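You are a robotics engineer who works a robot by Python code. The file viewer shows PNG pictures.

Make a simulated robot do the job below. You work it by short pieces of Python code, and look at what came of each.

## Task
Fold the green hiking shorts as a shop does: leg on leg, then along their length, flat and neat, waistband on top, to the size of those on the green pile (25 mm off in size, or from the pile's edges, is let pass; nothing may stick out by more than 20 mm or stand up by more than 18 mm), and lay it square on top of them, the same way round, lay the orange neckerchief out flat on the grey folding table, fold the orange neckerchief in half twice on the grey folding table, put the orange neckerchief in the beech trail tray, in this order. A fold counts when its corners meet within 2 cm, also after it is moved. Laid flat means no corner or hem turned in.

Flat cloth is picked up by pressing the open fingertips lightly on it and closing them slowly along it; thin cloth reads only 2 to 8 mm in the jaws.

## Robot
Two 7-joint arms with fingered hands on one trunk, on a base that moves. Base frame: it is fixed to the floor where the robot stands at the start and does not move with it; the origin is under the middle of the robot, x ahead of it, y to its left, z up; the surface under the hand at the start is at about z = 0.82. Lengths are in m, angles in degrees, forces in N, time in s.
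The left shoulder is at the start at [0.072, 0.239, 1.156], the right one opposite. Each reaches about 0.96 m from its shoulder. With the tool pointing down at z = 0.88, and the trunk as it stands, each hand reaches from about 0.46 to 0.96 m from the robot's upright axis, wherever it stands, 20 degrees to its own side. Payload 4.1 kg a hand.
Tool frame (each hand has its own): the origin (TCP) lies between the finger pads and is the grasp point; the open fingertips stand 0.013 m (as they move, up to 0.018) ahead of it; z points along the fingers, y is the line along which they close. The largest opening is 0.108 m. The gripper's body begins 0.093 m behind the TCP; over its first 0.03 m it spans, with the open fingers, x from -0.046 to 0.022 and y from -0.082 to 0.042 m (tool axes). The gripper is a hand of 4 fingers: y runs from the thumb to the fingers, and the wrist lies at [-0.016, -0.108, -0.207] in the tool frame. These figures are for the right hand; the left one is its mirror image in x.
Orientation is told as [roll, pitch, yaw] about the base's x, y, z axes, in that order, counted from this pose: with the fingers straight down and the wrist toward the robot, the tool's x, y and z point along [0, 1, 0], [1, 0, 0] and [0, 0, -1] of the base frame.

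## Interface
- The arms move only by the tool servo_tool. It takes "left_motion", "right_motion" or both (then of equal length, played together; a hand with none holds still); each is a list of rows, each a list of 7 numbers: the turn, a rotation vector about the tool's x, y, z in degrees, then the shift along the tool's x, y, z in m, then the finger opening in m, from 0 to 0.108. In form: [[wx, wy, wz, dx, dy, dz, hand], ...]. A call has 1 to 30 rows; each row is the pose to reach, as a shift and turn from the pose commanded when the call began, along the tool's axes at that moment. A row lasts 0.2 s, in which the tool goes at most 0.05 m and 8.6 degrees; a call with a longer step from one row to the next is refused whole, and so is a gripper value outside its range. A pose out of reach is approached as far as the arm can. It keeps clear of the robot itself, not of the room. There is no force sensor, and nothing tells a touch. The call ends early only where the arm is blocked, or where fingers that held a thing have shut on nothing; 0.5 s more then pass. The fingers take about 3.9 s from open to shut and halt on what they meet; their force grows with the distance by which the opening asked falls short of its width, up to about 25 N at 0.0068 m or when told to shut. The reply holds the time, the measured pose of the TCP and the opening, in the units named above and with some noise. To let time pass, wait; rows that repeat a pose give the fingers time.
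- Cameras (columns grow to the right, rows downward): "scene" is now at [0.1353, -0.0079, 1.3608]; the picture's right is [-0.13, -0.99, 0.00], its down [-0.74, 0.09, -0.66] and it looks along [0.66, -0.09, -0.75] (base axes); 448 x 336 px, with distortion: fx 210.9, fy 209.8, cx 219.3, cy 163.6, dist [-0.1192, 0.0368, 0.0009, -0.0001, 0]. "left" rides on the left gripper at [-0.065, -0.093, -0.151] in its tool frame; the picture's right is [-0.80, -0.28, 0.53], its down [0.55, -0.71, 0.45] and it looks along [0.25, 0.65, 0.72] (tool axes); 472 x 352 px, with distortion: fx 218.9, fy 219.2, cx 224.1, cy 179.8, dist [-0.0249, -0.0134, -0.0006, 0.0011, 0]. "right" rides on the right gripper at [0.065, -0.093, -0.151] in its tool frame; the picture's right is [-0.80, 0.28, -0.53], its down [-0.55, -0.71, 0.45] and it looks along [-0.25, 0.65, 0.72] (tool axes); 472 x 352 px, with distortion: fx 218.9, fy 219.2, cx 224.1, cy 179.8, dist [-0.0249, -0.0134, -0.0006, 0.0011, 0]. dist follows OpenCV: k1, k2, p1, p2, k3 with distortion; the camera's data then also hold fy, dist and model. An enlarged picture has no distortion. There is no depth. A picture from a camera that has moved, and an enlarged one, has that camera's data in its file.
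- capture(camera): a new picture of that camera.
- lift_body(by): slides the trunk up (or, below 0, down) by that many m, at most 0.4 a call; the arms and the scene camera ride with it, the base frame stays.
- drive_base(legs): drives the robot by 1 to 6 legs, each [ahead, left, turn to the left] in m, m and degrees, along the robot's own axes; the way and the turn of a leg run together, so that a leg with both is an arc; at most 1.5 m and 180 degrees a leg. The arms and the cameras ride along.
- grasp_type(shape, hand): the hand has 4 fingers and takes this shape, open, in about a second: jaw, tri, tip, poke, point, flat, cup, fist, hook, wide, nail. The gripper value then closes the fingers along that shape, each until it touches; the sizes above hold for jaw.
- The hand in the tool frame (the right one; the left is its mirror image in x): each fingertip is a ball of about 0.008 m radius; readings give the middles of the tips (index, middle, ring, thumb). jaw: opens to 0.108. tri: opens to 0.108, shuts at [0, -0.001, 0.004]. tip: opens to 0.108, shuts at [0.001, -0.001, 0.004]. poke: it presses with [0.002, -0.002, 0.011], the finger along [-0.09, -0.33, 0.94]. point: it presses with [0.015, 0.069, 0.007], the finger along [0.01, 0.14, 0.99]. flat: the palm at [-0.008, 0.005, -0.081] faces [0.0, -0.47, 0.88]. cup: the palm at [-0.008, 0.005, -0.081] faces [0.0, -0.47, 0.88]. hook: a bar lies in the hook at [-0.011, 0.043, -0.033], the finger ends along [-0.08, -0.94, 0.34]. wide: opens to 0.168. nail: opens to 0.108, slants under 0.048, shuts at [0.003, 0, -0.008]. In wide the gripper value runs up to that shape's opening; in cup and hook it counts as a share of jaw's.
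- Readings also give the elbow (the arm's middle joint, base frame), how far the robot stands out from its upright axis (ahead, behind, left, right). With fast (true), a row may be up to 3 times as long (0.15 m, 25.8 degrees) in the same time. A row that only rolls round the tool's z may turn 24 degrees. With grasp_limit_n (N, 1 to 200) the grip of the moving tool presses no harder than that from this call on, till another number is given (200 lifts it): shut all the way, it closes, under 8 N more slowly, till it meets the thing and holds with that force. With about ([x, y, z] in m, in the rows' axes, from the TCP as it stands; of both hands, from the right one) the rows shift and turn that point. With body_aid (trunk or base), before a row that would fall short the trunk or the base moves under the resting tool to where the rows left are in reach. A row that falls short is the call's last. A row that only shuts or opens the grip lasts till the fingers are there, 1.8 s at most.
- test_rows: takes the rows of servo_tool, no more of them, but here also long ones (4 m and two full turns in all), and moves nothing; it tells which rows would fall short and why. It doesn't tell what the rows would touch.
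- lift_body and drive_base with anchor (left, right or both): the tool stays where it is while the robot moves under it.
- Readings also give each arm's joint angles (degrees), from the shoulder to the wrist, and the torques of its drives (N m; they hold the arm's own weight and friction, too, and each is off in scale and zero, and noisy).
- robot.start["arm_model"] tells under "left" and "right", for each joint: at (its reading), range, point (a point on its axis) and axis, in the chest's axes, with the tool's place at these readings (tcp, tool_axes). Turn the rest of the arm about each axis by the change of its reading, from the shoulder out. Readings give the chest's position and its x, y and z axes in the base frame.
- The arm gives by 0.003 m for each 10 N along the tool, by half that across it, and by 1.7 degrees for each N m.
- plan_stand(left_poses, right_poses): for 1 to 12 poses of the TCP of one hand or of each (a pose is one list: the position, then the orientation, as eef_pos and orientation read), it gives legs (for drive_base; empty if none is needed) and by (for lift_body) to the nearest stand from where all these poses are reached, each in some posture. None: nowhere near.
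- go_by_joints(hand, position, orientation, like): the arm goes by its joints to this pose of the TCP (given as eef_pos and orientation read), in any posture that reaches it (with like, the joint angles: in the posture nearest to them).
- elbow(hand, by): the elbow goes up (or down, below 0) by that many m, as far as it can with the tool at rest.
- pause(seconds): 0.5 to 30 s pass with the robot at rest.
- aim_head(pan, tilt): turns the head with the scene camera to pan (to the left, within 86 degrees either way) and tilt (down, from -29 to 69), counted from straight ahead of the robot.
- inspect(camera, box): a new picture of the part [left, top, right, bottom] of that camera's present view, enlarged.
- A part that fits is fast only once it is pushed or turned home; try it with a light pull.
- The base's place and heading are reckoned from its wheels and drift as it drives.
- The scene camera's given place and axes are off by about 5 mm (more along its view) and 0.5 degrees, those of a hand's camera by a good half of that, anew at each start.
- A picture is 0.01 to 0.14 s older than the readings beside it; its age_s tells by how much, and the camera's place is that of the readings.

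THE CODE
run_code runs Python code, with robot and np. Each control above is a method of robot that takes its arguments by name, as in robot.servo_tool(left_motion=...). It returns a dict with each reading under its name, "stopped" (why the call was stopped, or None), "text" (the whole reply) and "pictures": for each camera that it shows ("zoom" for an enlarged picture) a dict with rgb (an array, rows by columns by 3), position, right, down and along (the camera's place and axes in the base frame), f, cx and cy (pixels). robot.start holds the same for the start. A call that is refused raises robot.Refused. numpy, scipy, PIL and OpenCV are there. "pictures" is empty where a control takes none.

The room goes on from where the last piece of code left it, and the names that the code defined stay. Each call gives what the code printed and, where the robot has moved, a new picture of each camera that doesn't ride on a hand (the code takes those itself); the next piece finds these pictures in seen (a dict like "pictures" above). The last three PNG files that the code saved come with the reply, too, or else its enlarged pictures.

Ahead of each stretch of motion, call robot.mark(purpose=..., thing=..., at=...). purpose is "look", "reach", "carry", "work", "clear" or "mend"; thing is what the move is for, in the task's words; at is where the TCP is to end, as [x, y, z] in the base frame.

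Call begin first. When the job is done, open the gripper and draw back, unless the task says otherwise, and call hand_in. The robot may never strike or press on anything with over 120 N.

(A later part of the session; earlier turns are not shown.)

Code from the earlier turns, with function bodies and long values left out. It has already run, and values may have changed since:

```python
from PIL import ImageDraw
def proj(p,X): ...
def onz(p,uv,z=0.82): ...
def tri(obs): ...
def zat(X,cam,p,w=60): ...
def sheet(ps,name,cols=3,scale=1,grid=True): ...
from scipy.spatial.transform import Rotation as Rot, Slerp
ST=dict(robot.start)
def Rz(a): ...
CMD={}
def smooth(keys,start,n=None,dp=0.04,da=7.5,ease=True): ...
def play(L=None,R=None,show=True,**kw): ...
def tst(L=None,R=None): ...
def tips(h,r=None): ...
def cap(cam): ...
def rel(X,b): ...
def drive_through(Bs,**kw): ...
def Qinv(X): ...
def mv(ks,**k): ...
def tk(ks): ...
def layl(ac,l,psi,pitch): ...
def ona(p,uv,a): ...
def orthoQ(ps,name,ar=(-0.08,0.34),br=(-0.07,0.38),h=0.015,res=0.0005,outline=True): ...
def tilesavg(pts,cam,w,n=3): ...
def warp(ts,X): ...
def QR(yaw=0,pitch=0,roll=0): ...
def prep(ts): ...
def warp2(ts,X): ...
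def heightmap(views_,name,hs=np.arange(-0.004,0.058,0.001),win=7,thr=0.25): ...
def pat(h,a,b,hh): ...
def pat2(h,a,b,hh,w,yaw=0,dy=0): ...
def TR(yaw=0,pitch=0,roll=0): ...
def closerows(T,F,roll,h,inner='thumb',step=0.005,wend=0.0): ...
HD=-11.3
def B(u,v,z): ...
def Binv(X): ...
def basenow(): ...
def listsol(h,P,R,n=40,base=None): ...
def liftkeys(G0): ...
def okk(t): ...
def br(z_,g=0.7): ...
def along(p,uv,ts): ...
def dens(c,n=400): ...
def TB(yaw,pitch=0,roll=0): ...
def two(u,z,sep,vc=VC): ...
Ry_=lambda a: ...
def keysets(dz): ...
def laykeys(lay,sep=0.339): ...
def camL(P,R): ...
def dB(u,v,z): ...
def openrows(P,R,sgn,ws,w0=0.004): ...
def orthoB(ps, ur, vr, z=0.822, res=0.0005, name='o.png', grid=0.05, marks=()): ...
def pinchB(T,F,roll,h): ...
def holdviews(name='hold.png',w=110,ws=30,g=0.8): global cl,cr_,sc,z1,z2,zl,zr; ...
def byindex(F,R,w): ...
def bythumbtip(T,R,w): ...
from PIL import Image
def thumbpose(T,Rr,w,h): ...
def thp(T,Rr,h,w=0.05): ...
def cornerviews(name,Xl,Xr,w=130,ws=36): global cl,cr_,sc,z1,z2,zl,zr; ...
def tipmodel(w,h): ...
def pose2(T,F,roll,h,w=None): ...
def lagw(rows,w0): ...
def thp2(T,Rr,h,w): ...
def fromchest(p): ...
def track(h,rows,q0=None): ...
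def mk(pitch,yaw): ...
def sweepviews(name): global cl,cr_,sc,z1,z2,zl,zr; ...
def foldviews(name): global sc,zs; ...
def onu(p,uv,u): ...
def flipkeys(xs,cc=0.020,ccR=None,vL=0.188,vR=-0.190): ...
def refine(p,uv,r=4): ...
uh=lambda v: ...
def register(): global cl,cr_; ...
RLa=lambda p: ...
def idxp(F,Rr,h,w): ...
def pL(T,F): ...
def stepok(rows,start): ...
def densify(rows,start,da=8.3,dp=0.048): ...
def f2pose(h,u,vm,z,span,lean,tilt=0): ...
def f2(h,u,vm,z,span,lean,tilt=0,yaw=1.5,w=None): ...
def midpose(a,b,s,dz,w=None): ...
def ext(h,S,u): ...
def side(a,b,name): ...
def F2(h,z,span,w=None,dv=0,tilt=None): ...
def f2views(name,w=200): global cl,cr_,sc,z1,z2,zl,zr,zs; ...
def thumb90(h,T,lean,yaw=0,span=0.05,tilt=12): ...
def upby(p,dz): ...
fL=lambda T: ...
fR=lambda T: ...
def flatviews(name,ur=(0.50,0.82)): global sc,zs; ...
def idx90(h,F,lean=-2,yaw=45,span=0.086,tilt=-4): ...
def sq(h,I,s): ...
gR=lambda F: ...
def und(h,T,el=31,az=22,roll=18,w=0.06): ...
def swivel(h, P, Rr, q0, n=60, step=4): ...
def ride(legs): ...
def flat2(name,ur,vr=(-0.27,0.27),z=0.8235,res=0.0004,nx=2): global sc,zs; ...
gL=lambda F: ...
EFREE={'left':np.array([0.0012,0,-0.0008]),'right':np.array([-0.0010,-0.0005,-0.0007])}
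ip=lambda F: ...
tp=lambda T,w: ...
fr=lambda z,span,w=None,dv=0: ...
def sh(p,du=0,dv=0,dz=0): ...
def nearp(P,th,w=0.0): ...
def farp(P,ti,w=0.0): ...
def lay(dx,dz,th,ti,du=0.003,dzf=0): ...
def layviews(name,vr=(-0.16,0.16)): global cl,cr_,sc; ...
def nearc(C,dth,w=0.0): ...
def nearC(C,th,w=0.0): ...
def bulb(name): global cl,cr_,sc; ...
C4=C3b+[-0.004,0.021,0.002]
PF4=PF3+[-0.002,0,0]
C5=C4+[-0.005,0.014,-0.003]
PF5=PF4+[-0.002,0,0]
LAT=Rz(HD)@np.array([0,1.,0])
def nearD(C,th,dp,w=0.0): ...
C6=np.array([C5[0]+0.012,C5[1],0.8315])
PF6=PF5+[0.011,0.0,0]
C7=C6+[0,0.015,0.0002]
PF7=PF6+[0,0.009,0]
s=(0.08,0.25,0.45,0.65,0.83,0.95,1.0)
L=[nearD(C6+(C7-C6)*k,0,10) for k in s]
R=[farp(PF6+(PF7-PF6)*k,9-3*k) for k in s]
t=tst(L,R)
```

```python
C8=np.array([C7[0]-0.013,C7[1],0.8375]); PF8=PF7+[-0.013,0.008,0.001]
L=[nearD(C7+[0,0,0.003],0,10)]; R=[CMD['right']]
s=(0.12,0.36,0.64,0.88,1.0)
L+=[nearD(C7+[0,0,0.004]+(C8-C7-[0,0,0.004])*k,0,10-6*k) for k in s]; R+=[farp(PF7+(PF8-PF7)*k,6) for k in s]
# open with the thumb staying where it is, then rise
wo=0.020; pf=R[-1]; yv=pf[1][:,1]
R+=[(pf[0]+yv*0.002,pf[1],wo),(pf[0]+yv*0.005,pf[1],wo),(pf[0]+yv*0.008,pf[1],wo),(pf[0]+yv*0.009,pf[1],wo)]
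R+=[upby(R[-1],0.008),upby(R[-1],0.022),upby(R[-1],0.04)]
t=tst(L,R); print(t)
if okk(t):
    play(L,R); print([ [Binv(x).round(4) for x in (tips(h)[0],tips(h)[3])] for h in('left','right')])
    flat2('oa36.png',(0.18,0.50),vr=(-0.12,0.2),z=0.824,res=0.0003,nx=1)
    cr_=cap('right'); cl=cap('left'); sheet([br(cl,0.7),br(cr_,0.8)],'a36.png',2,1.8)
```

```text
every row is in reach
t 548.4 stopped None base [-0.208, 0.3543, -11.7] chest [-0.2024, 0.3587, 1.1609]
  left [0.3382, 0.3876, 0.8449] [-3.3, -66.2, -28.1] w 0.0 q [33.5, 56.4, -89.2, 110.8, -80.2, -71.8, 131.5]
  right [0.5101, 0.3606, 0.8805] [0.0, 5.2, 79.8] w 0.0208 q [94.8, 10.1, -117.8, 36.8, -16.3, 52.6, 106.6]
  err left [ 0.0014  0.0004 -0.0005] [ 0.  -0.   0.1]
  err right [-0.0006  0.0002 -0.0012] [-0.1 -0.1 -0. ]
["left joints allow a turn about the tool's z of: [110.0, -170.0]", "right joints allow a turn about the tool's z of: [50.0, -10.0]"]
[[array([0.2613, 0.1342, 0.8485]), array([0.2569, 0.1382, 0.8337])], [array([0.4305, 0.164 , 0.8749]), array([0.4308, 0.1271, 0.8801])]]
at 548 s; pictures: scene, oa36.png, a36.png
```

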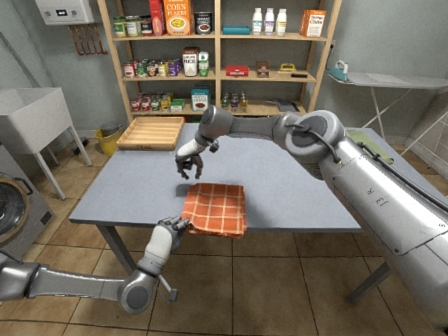

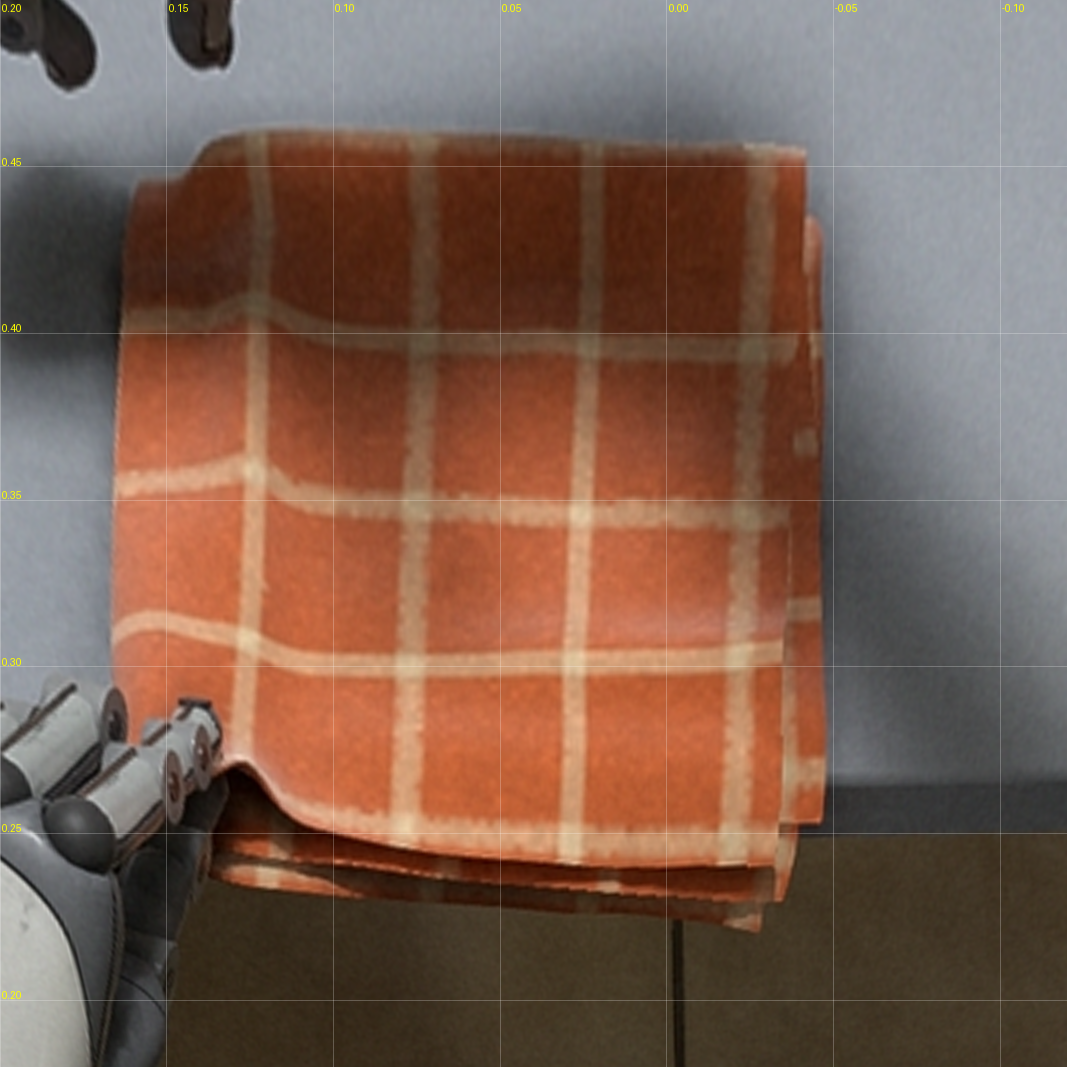

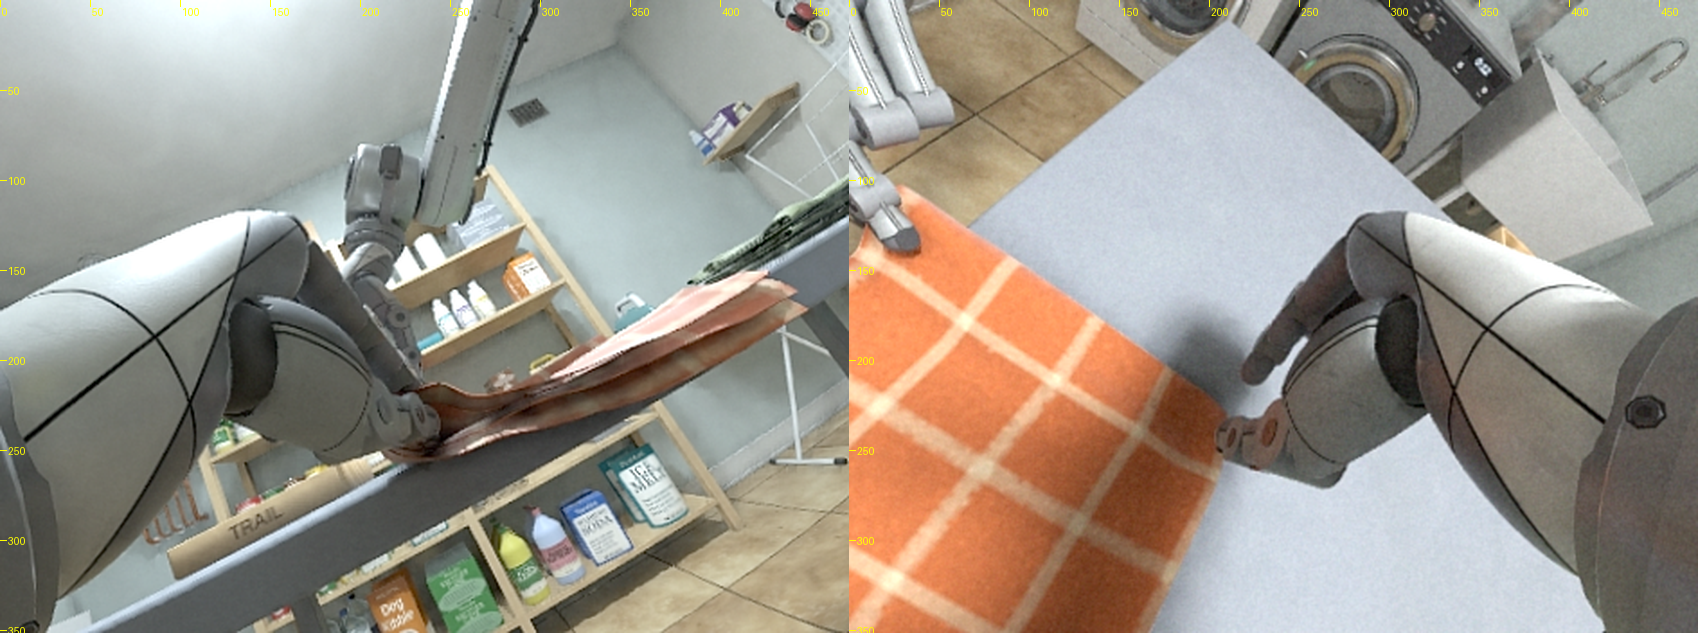

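```python
print(ST.keys())
for h in('left','right'):
    print(h,Binv(CMD[h][0]).round(4),CMD[h][2],ST[h+'_joint angles'])
print(C8,EFREE)
```

```text
dict_keys(['stopped', 'text', 'clock', 'left_eef_pos', 'left_orientation', 'left_width', 'left_shape', 'left_fingertips', 'left_joint angles', 'left_joint torques', 'left_elbow', 'right_eef_pos', 'right_orientation', 'right_width', 'right_shape', 'right_fingertips', 'right_joint angles', 'right_joint torques', 'right_elbow', "left joints allow a turn about the tool's z of", "right joints allow a turn about the tool's z of", 'trunk travel left (down, up)', 'robot x, y, heading', 'stands out', 'chest position', 'chest axes', 'head pan, tilt', 'pictures'])
left [0.2549 0.1386 0.8454] 0.0 [33.5, 56.4, -89.2, 110.8, -80.2, -71.8, 131.5]
right [0.4307 0.1464 0.8817] 0.02 [94.8, 10.1, -117.8, 36.8, -16.3, 52.6, 106.6]
[0.2546 0.1385 0.8375] {'left': array([ 0.0012,  0.    , -0.0008]), 'right': array([-0.001 , -0.0005, -0.0007])}
at 548 s; pictures: none, as the robot has not moved
```

```python
sc=cap('scene'); cl=cap('left'); cr_=cap('right')
flat2('o1.png',(0.18,0.50),vr=(-0.12,0.20),z=0.824,res=0.0003,nx=1)
z1=zat(B(0.238,-0.035,0.82),'scene',sc,w=40); z2=zat(B(0.24,-0.03,0.82),'left',cl,w=110)
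sheet([br(sc,0.8),br(cl,0.7),br(cr_,0.8)],'a.png',3,1.3)
sheet([br(z1,0.7),br(z2,0.6)],'b.png',2,2.0)
print(Binv(sc['position']),Binv(cl['position']),Binv(cr_['position']))
```

```text
[-0.1275  0.0132  1.3853] [0.0717 0.1362 0.822 ] [0.3668 0.0641 1.0404]
at 548 s; pictures: o1.png, a.png, b.png
```

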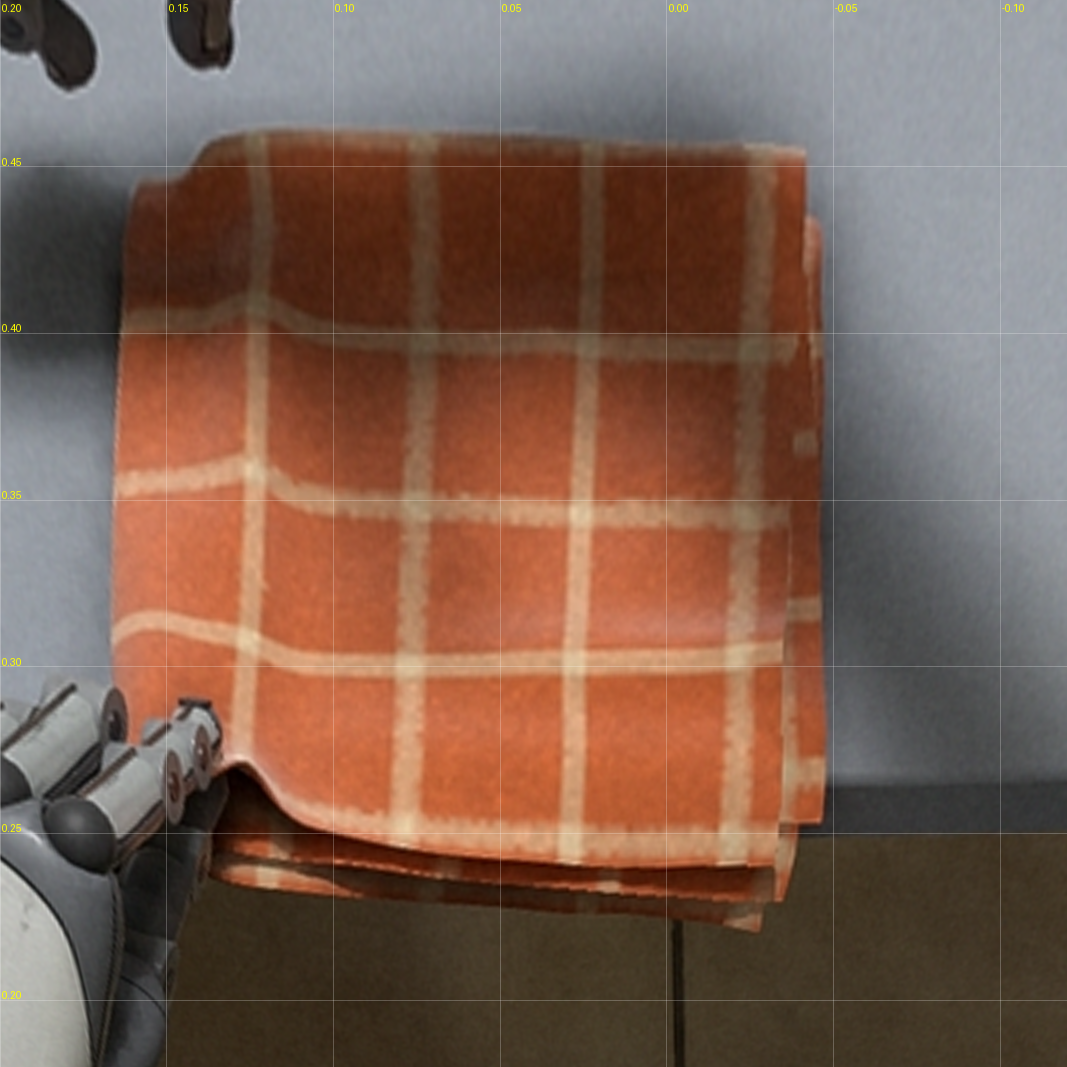

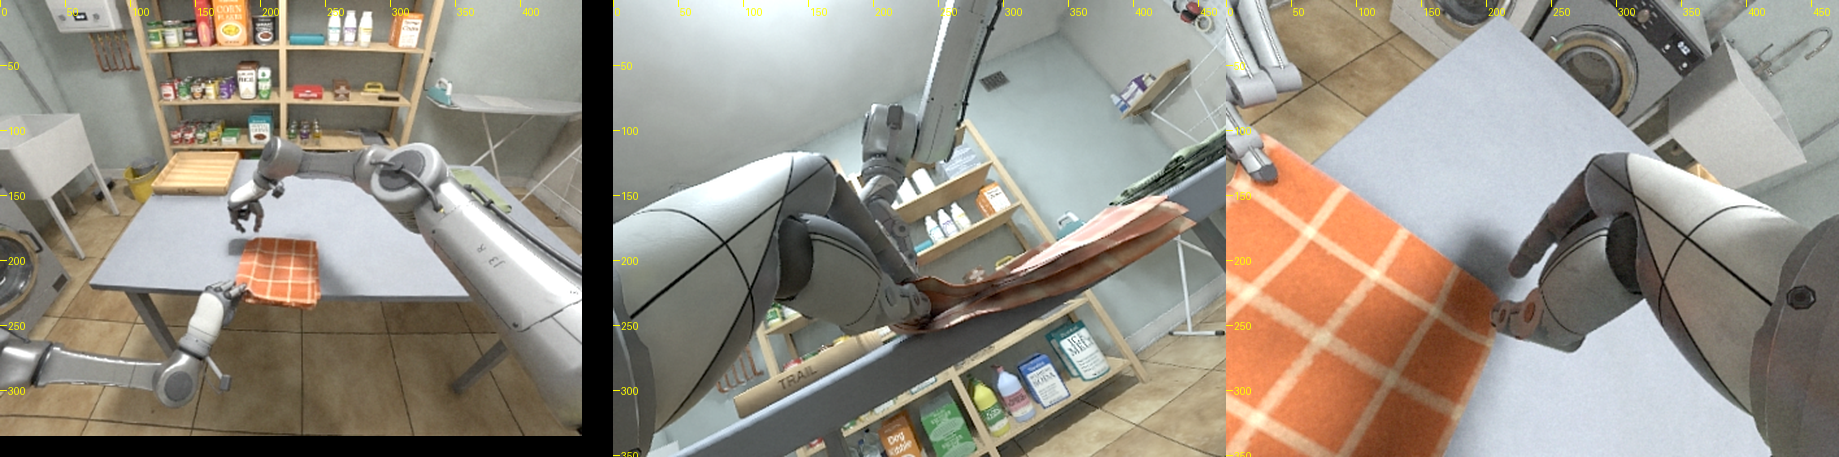

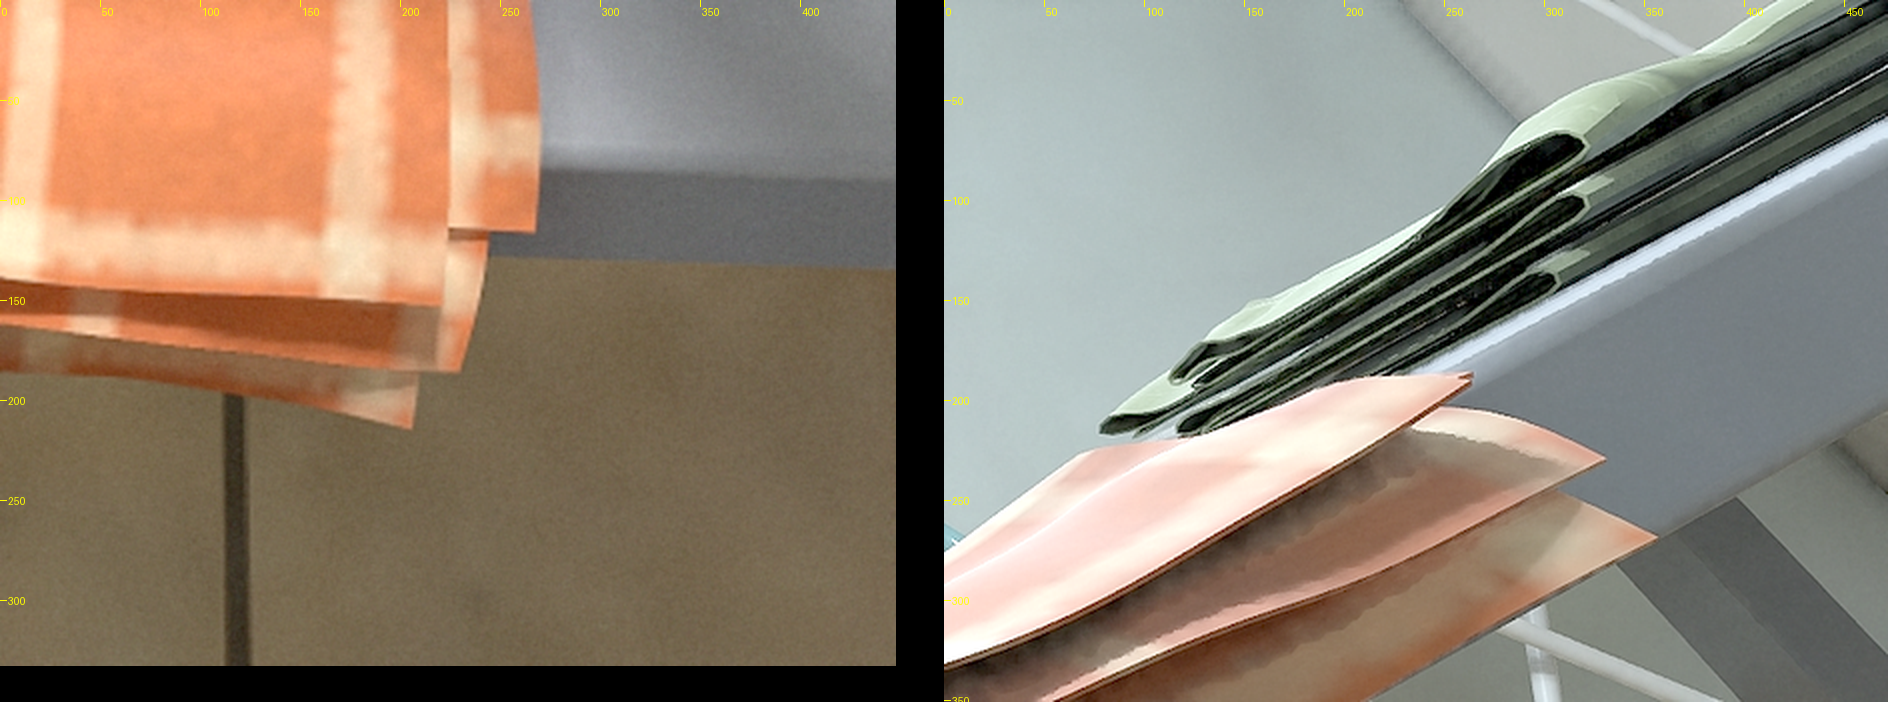

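```python
obs={'TR':((221,152),(263.5,187)),'LL':((230,186),(330,229)),'TL':((206,214),(356,268))}
for k,(a,b) in obs.items():
    X,res=tri([(z1,np.array(a,float)),(z2,np.array(b,float))]); print(k,Binv(X).round(4),res)
for z in (0.820,0.824,0.828):
    print('LR',z,Binv(onz(z1,np.array((267,116.)),z)).round(4))
print('edge',Binv(onz(z1,np.array((300,86.)),0.82)).round(4),Binv(onz(z1,np.array((440,90.)),0.82)).round(4))
z3=zat(B(0.25,0.05,0.82),'left',cl,w=200)
z4=zat(B(0.25,0.11,0.82),'scene',sc,w=44)
z5=zat(B(0.26,0.09,0.825),'right',cr_,w=150)
sheet([br(z3,0.6),br(z4,0.6)],'a.png',2,2.0)
sheet([br(z5,0.8),br(zat(B(0.43,-0.04,0.825),'scene',sc,w=36),0.6)],'b.png',2,2.0)
```

```text
TR [ 0.2433 -0.0336  0.8185] [array([1.2, 1.6]), array([-3.5,  0.7])]
LL [ 0.2413 -0.0368  0.805 ] [array([0.4, 0.5]), array([-1.2,  0.2])]
TL [ 0.2367 -0.0303  0.797 ] [array([0.6, 0.9]), array([-2.1,  0.3])]
LR 0.82 [ 0.2556 -0.0469  0.82  ]
LR 0.824 [ 0.2529 -0.0465  0.824 ]
LR 0.828 [ 0.2502 -0.0461  0.828 ]
edge [ 0.2664 -0.0571  0.82  ] [ 0.2675 -0.0985  0.82  ]
at 548 s; pictures: a.png, b.png
```

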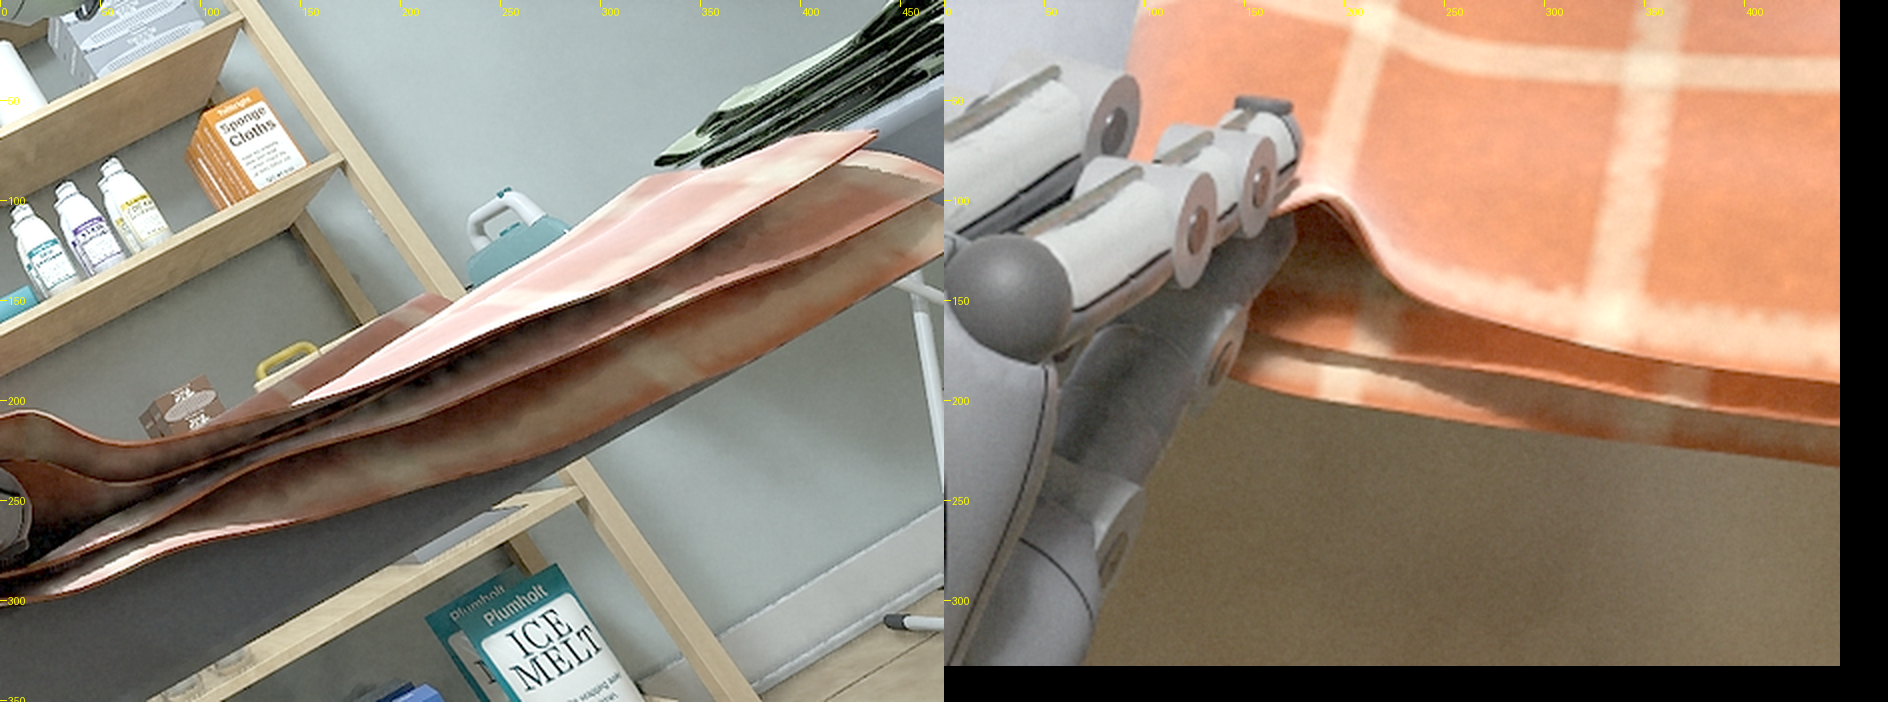

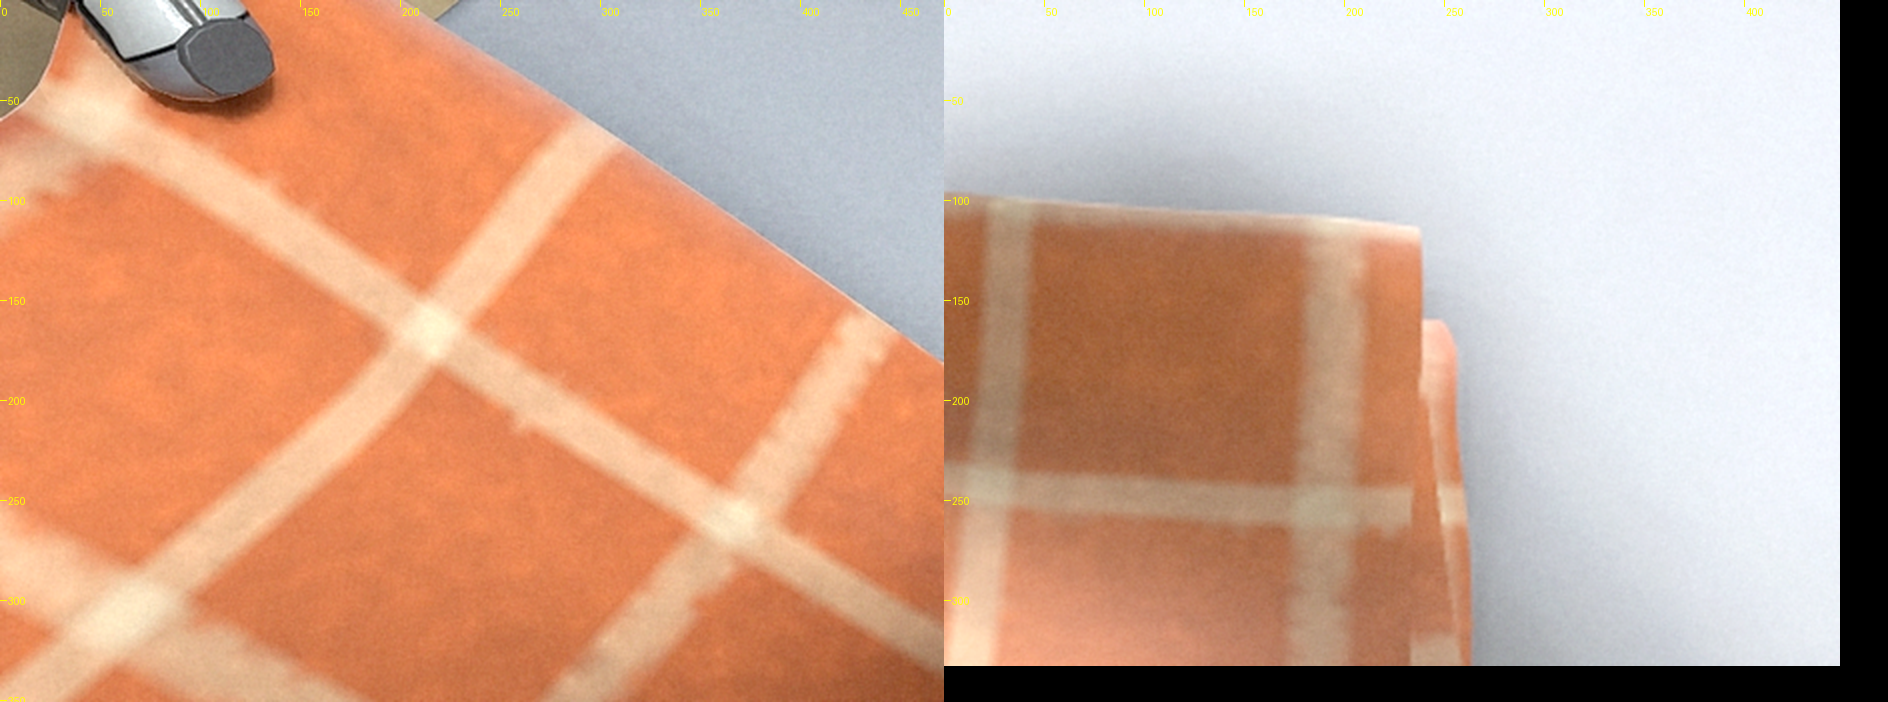

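```python
print(robot.start['arm_model']['right']['range'])
RG=TB(20,70,0)
Pg=B(0.2455,-0.017,0.823)
listsol('right',Pg,RG)
print('now R',Rot.from_matrix(RG.T@CMD['right'][1]).as_rotvec(degrees=True), ST['right_orientation'], Binv(ST['right_elbow']))
print('tool axes in B now',(Rz(-HD)@CMD['right'][1]).round(2))
print('target',(Rz(-HD)@RG).round(2))
pre=(B(0.195,-0.035,0.822),RG,0.06)
k1=midpose(CMD['right'],pre,0.35,0.06); k2=midpose(CMD['right'],pre,0.75,0.07); k2=sh(k2,du=-0.06)
rows=smooth([k1,k2,pre],CMD['right'])
for r_,(q,lo,el) in zip(rows,track('right',rows)):
    print(Binv(r_[0]).round(3),q.round(0),round(lo,3),Binv(el).round(3))
print(tst(None,rows))
```

```text
[[-66.0, 170.0], [-23.0, 147.0], [-147.0, 147.0], [2.0, 144.0], [-164.0, 164.0], [-115.0, 115.0], [-172.0, 172.0]]
now R [ 64.7832  40.8353 -63.9798] [0.0, 5.2, 79.8] [ 0.1935 -0.1553  1.178 ]
tool axes in B now [[-1.   -0.02 -0.  ]
 [-0.02  1.   -0.09]
 [ 0.   -0.09 -1.  ]]
target [[-0.34  0.32  0.88]
 [ 0.94  0.12  0.32]
 [ 0.    0.94 -0.34]]
[0.423 0.139 0.889] [  96.   15. -116.   46.  -18.   45.  109.] 1.016 [ 0.199 -0.186  1.191]
[0.415 0.131 0.896] [  97.   20. -114.   57.  -20.   36.  111.] 1.016 [ 0.2   -0.22   1.209]
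[0.404 0.122 0.904] [  97.   26. -113.   67.  -22.   27.  114.] 1.015 [ 0.199 -0.252  1.222]
[0.39  0.111 0.911] [  97.   31. -113.   77.  -25.   17.  116.] 1.012 [ 0.195 -0.285  1.233]
[0.373 0.099 0.918] [  97.   36. -113.   87.  -27.    5.  119.] 1.005 [ 0.188 -0.316  1.241]
[0.352 0.085 0.921] [  97.   40. -115.   97.  -30.   -8.  122.] 0.991 [ 0.18  -0.343  1.245]
[0.324 0.071 0.92 ] [  96.   43. -118.  108.  -32.  -24.  123.] 0.969 [ 0.173 -0.363  1.244]
[0.283 0.055 0.919] [  94.   44. -122.  118.  -34.  -43.  122.] 0.941 [ 0.17  -0.378  1.232]
[0.241 0.038 0.916] [  89.   44. -124.  127.  -38.  -61.  119.] 0.909 [ 0.169 -0.389  1.197]
[0.209 0.024 0.912] [  82.   43. -125.  131.  -44.  -75.  117.] 0.877 [ 0.167 -0.393  1.15 ]
[0.194 0.012 0.908] [  75.   41. -126.  131.  -50.  -86.  115.] 0.848 [ 0.162 -0.393  1.107]
[0.193 0.002 0.898] [  70.   39. -125.  128.  -55.  -92.  116.] 0.817 [ 0.154 -0.392  1.072]
[ 0.192 -0.008  0.881] [  66.   37. -125.  123.  -60.  -97.  118.] 0.782 [ 0.143 -0.391  1.039]
[ 0.193 -0.018  0.861] [  61.   36. -125.  118.  -63. -101.  120.] 0.748 [ 0.132 -0.388  1.011]
[ 0.194 -0.027  0.841] [  58.   34. -124.  113.  -66. -104.  123.] 0.717 [ 0.12  -0.386  0.987]
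[ 0.195 -0.035  0.822] [  54.   33. -124.  108.  -68. -106.  126.] 0.687 [ 0.109 -0.382  0.966]
every row is in reach
at 548 s; pictures: scene
```

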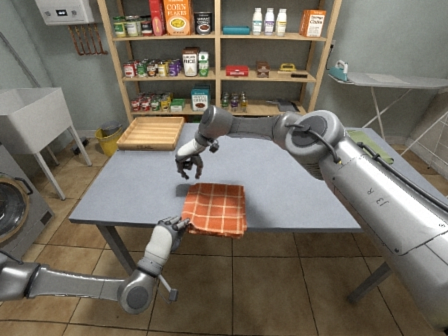

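```python
def thR(T,w,Rr=None): return thp2(T,RG if Rr is None else Rr,'right',w)
g0=thR((0.249,-0.018,0.785),0.06)
pre=thR((0.200,-0.034,0.787),0.06)
k1=midpose(CMD['right'],pre,0.35,0.055); k2=midpose(CMD['right'],pre,0.75,0.06); k2=sh(k2,du=-0.06)
rows=smooth([k1,k2,sh(pre,du=-0.008,dz=0.012),thR((0.222,-0.027,0.785),0.06),g0],CMD['right'])
for r_,(q,lo,el) in zip(rows,track('right',rows)):
    t_,f_=tipmodel(r_[2],'right')
    print(Binv(r_[0]+r_[1]@t_).round(3),Binv(r_[0]+r_[1]@f_).round(3),q.round(0),round(lo,3),Binv(el).round(3))
t=tst(None,rows); print(t)
if okk(t):
    robot.mark(purpose='mend',thing='orange neckerchief',at=[float(x) for x in g0[0]])
    play(None,rows)
    print([Binv(x).round(4) for x in tips('right')])
    sc=cap('scene'); cl=cap('left'); cr_=cap('right')
    X=B(0.245,-0.02,0.815)
    z1=zat(X,'scene',sc,w=40); z2=zat(X,'left',cl,w=130); z3=zat(X,'right',cr_,w=160)
    sheet([br(z1,0.7),br(z2,0.6),br(z3,0.6),br(cr_,0.7)],'a.png',2,1.8)
```

```text
[0.424 0.121 0.886] [0.425 0.157 0.883] [  96.   15. -116.   46.  -18.   45.  109.] 1.015 [ 0.199 -0.185  1.19 ]
[0.416 0.113 0.892] [0.418 0.151 0.891] [  96.   20. -114.   56.  -20.   37.  111.] 1.015 [ 0.201 -0.217  1.207]
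[0.406 0.104 0.897] [0.409 0.143 0.899] [  97.   25. -113.   66.  -22.   28.  113.] 1.013 [ 0.199 -0.248  1.219]
[0.393 0.093 0.902] [0.399 0.135 0.906] [  97.   30. -112.   75.  -24.   18.  116.] 1.009 [ 0.196 -0.279  1.228]
[0.377 0.082 0.905] [0.385 0.125 0.914] [  96.   34. -113.   85.  -27.    7.  118.] 1.002 [ 0.19  -0.309  1.235]
[0.357 0.07  0.906] [0.369 0.114 0.919] [  96.   38. -114.   94.  -29.   -5.  121.] 0.989 [ 0.183 -0.335  1.238]
[0.332 0.057 0.904] [0.348 0.101 0.922] [  95.   42. -116.  103.  -32.  -19.  123.] 0.97 [ 0.177 -0.357  1.237]
[0.296 0.042 0.899] [0.315 0.086 0.924] [  94.   43. -120.  113.  -34.  -36.  122.] 0.944 [ 0.172 -0.373  1.229]
[0.255 0.028 0.892] [0.276 0.069 0.924] [  89.   44. -122.  122.  -37.  -54.  120.] 0.912 [ 0.17  -0.385  1.2  ]
[0.219 0.014 0.884] [0.243 0.053 0.923] [  82.   43. -123.  128.  -42.  -70.  117.] 0.878 [ 0.168 -0.391  1.155]
[0.197 0.003 0.875] [0.222 0.038 0.921] [  75.   41. -124.  128.  -49.  -82.  116.] 0.845 [ 0.162 -0.392  1.108]
[ 0.192 -0.007  0.862] [0.218 0.023 0.916] [  70.   39. -124.  126.  -55.  -89.  116.] 0.812 [ 0.152 -0.393  1.068]
[ 0.191 -0.02   0.842] [0.217 0.004 0.901] [  64.   38. -124.  121.  -60.  -95.  118.] 0.774 [ 0.139 -0.394  1.033]
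[ 0.191 -0.031  0.821] [ 0.216 -0.011  0.885] [  60.   36. -123.  116.  -64. -100.  121.] 0.737 [ 0.125 -0.393  1.002]
[ 0.192 -0.034  0.803] [ 0.216 -0.02   0.872] [  56.   34. -122.  110.  -67. -104.  123.] 0.707 [ 0.114 -0.386  0.976]
[ 0.204 -0.031  0.79 ] [ 0.227 -0.019  0.86 ] [  55.   33. -121.  106.  -67. -104.  126.] 0.691 [ 0.111 -0.38   0.967]
[ 0.228 -0.025  0.785] [ 0.252 -0.012  0.855] [  56.   32. -120.  103.  -65. -101.  129.] 0.688 [ 0.117 -0.375  0.972]
[ 0.249 -0.018  0.785] [ 0.272 -0.005  0.855] [  57.   31. -119.  101.  -63.  -99.  130.] 0.69 [ 0.122 -0.369  0.977]
every row is in reach
t 553.2 stopped None base [-0.208, 0.3543, -11.7] chest [-0.2036, 0.3577, 1.1604]
  left [0.3382, 0.3873, 0.8449] [-3.2, -66.2, -28.1] w 0.0 q [34.3, 56.5, -90.2, 110.7, -79.8, -72.4, 131.8]
  right [0.3089, 0.2402, 0.82] [0.0, -69.8, 8.6] w 0.0597 q [50.5, 34.1, -110.9, 100.2, -68.7, -92.5, 127.5]
  err right [-0.0007  0.     -0.001 ] [-0.   0.2 -0.1]
["right joints allow a turn about the tool's z of: [140.0, -210.0]"]
[array([ 0.272 , -0.0054,  0.8545]), array([ 0.213 , -0.0357,  0.8336]), array([ 0.2099, -0.0567,  0.8322]), array([ 0.2482, -0.0179,  0.7833])]
at 553 s; pictures: scene, a.png
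```

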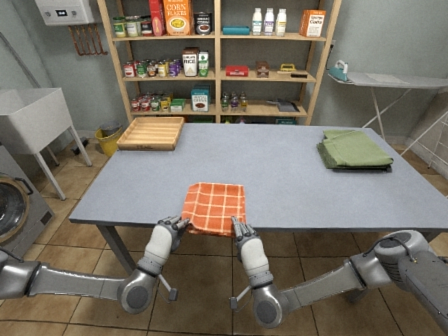

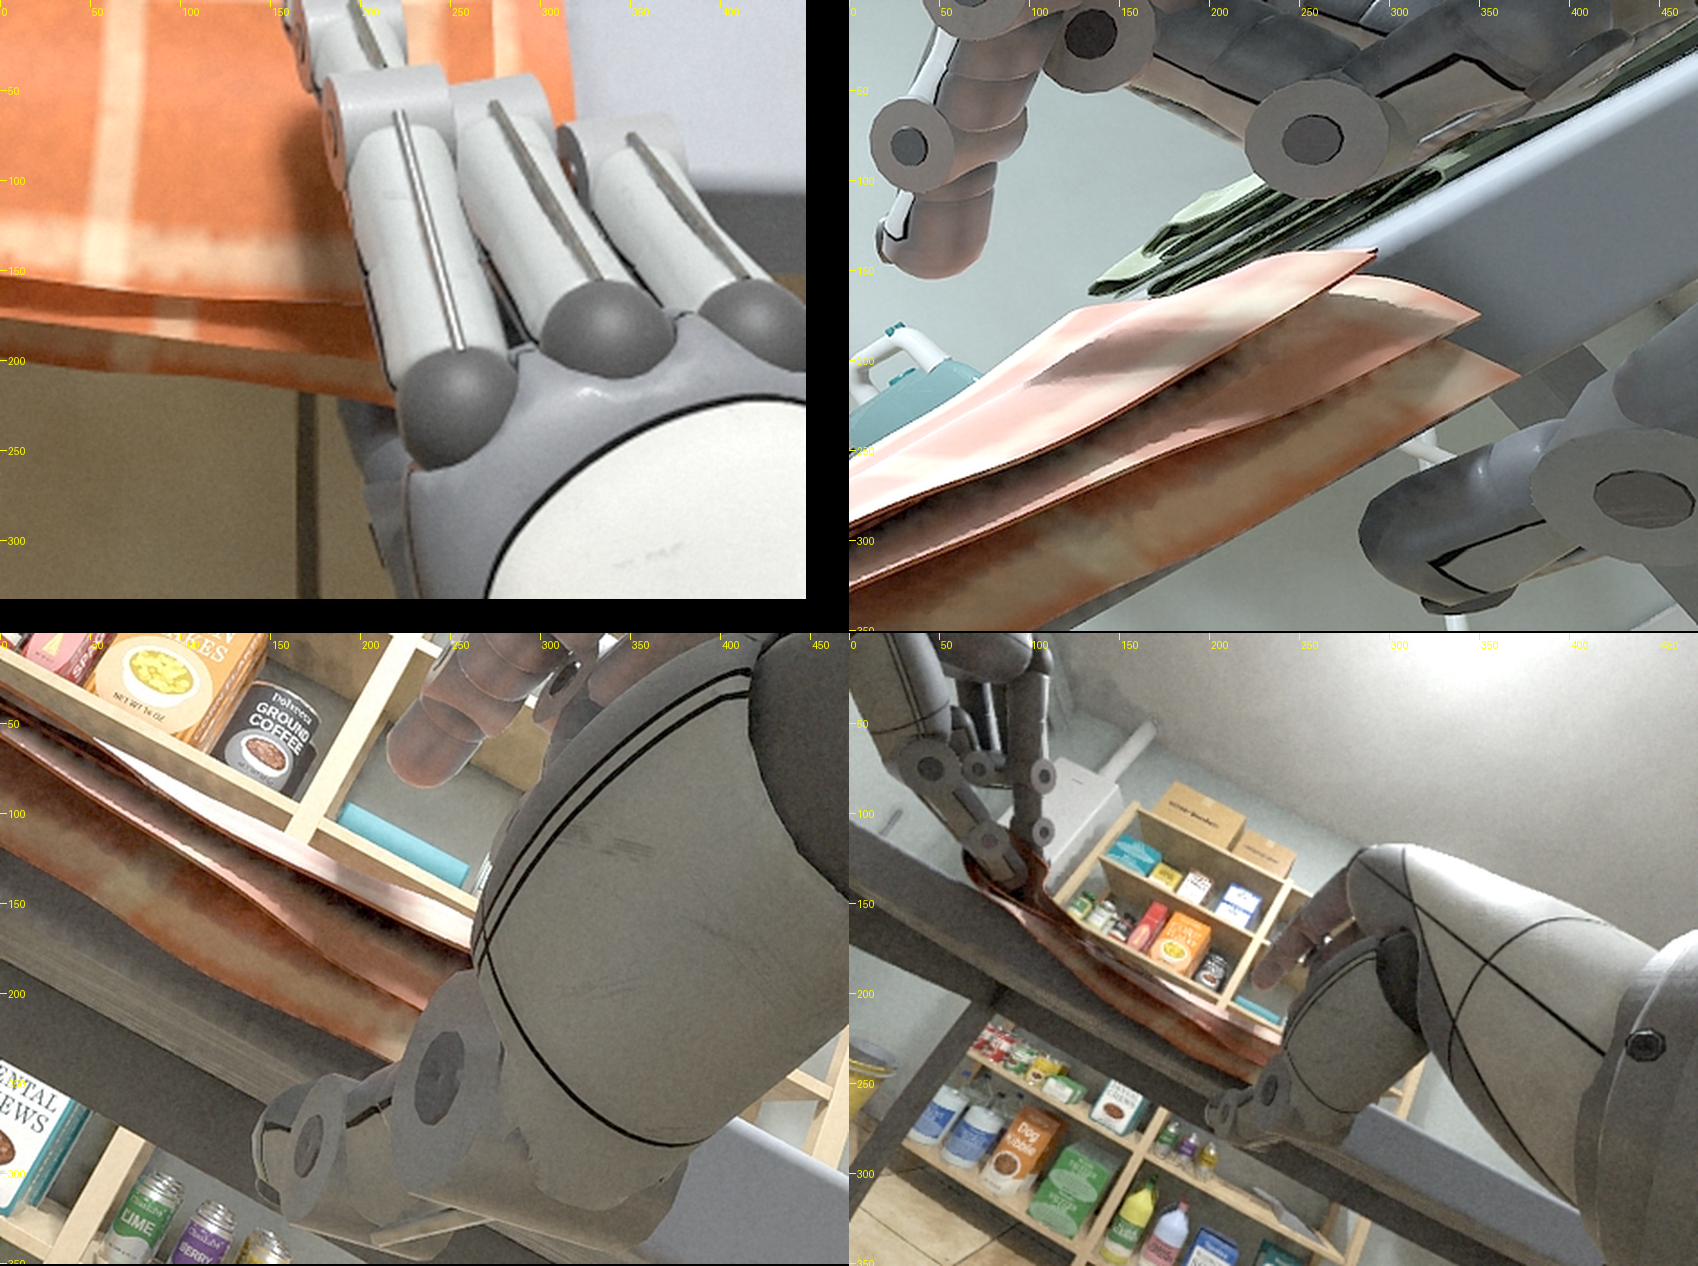

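```python
T=tips('right')
print('left zoom',proj(z2,T[0]).round(1),proj(z2,T[3]).round(1),'right zoom',proj(z3,T[0]).round(1),proj(z3,T[3]).round(1))
def ov(z_,pts,r=0.008,col=(0,255,0)):
    im=Image.fromarray(br(z_,0.6)['rgb']); d=ImageDraw.Draw(im)
    for X in pts:
        uv=proj(z_,X); rr=z_['f']*r/((X-np.array(z_['position']))@np.array(z_['along']))
        d.ellipse([uv[0]-rr,uv[1]-rr,uv[0]+rr,uv[1]+rr],outline=col)
    q=dict(z_); q['rgb']=np.array(im); return q
sheet([ov(z2,[T[0],T[3]]),ov(z3,[T[0],T[3]])],'a.png',2,2.0)
for nm,uv in (('TRhem',(190,167)),('TRhem2',(100,165)),('LLhem',(200,199)),('TLhem',(200,224))):
    print(nm,[Binv(onz(z1,np.array(uv,float),z)).round(4) for z in (0.80,0.81,0.82)])
cs=zat(tips('left')[3],'right',cr_,w=90)
sheet([br(cs,0.5)],'b.png',1,2.2)
```

```text
left zoom [ 44.1 126.4] [327.7 297. ] right zoom [239.8  61. ] [176.  281.5]
TRhem [array([ 0.2563, -0.0103,  0.8   ]), array([ 0.2497, -0.0099,  0.81  ]), array([ 0.2431, -0.0095,  0.82  ])]
TRhem2 [array([0.2553, 0.0166, 0.8   ]), array([0.2488, 0.0165, 0.81  ]), array([0.2422, 0.0164, 0.82  ])]
LLhem [array([ 0.2457, -0.0133,  0.8   ]), array([ 0.2393, -0.0128,  0.81  ]), array([ 0.2329, -0.0124,  0.82  ])]
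TLhem [array([ 0.2376, -0.0133,  0.8   ]), array([ 0.2313, -0.0128,  0.81  ]), array([ 0.225 , -0.0124,  0.82  ])]
at 553 s; pictures: a.png, b.png
```

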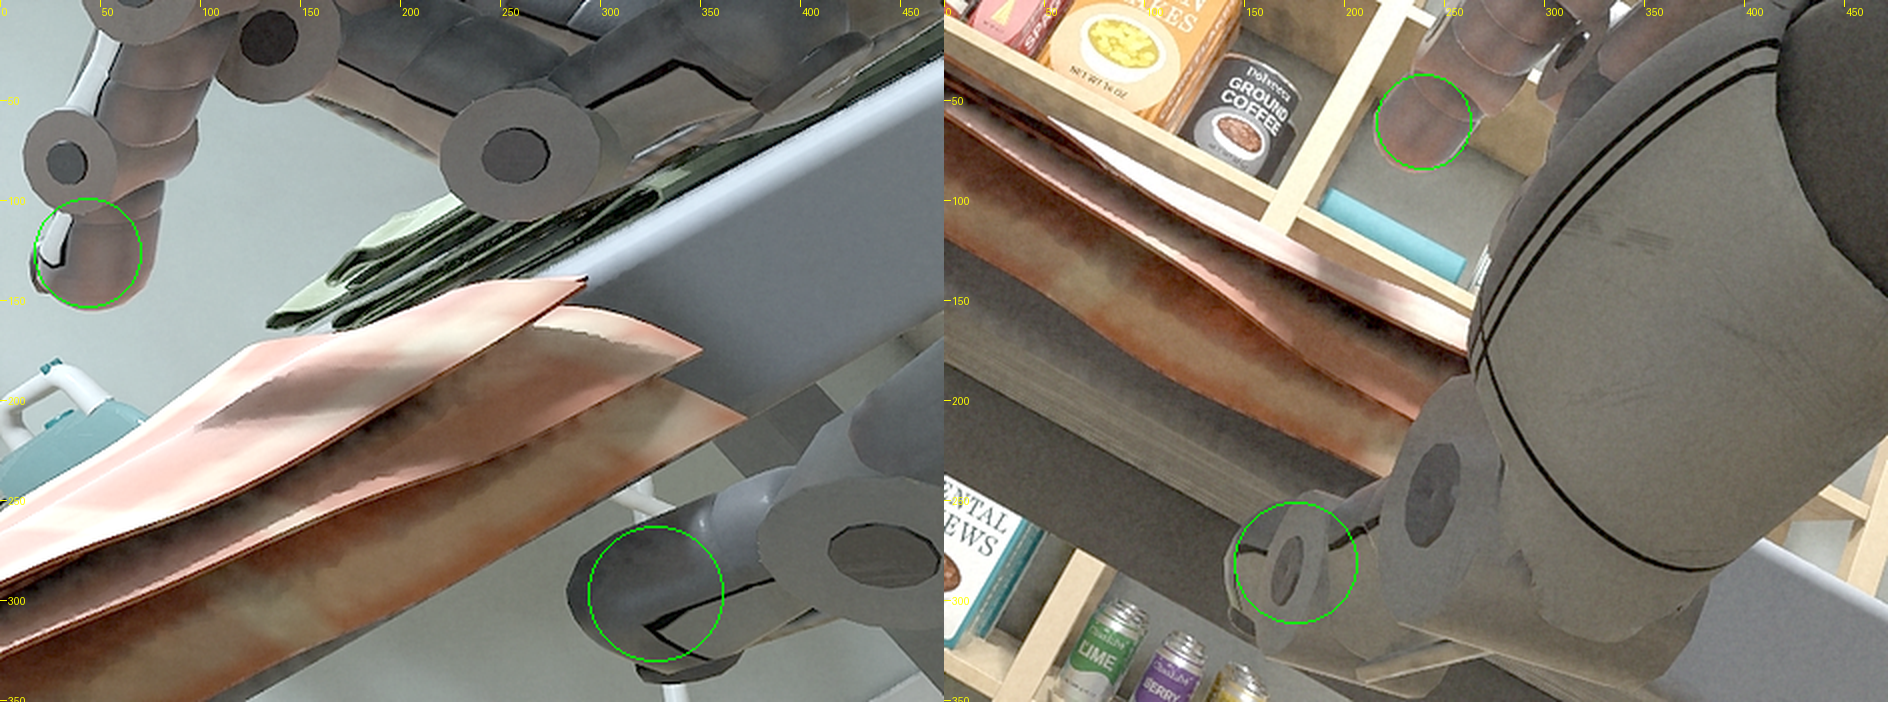

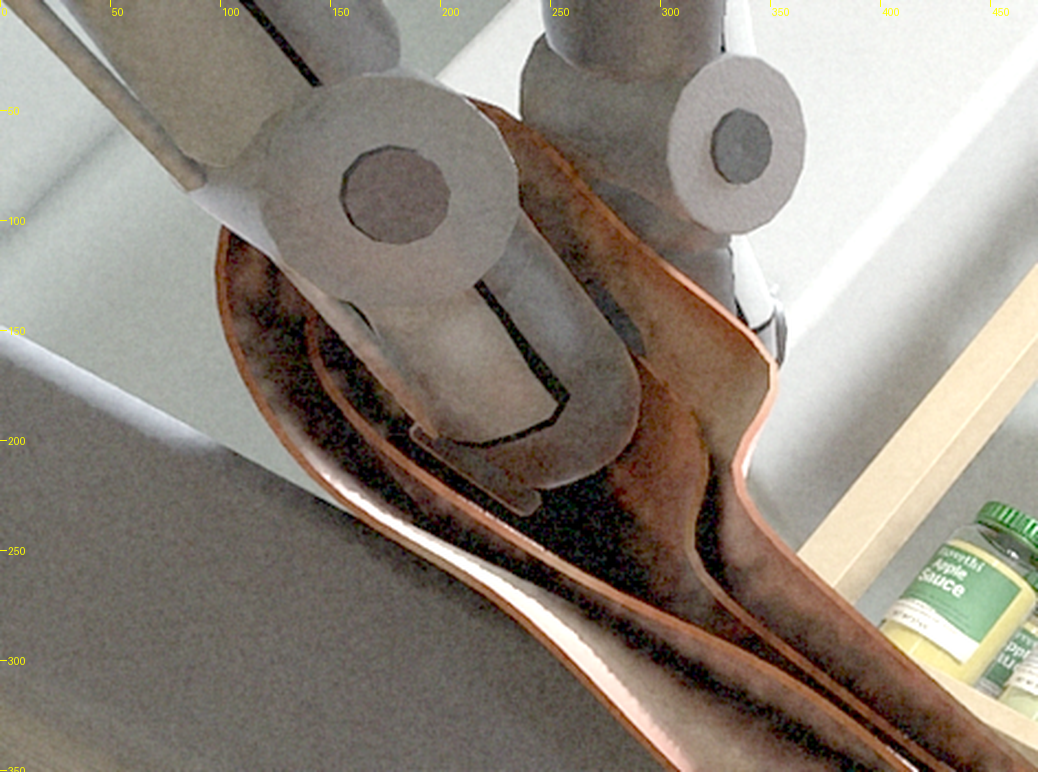

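```python
TLt=tips('left')
cs=zat((TLt[3]+TLt[0])/2,'right',cr_,w=50)
cs2=zat((TLt[3]+TLt[0])/2,'left',cl,w=90)
sheet([br(cs,0.4),br(cs2,0.4)],'a.png',2,2.0)
sheet([ov(cs,[TLt[0],TLt[3]]),ov(cs2,[TLt[0],TLt[3]])],'b.png',2,2.0)
print([Binv(x).round(4) for x in TLt])
```

```text
[array([0.2614, 0.1339, 0.8485]), array([0.2037, 0.1675, 0.8681]), array([0.2034, 0.1891, 0.8683]), array([0.257 , 0.1379, 0.8337])]
at 553 s; pictures: a.png, b.png
```

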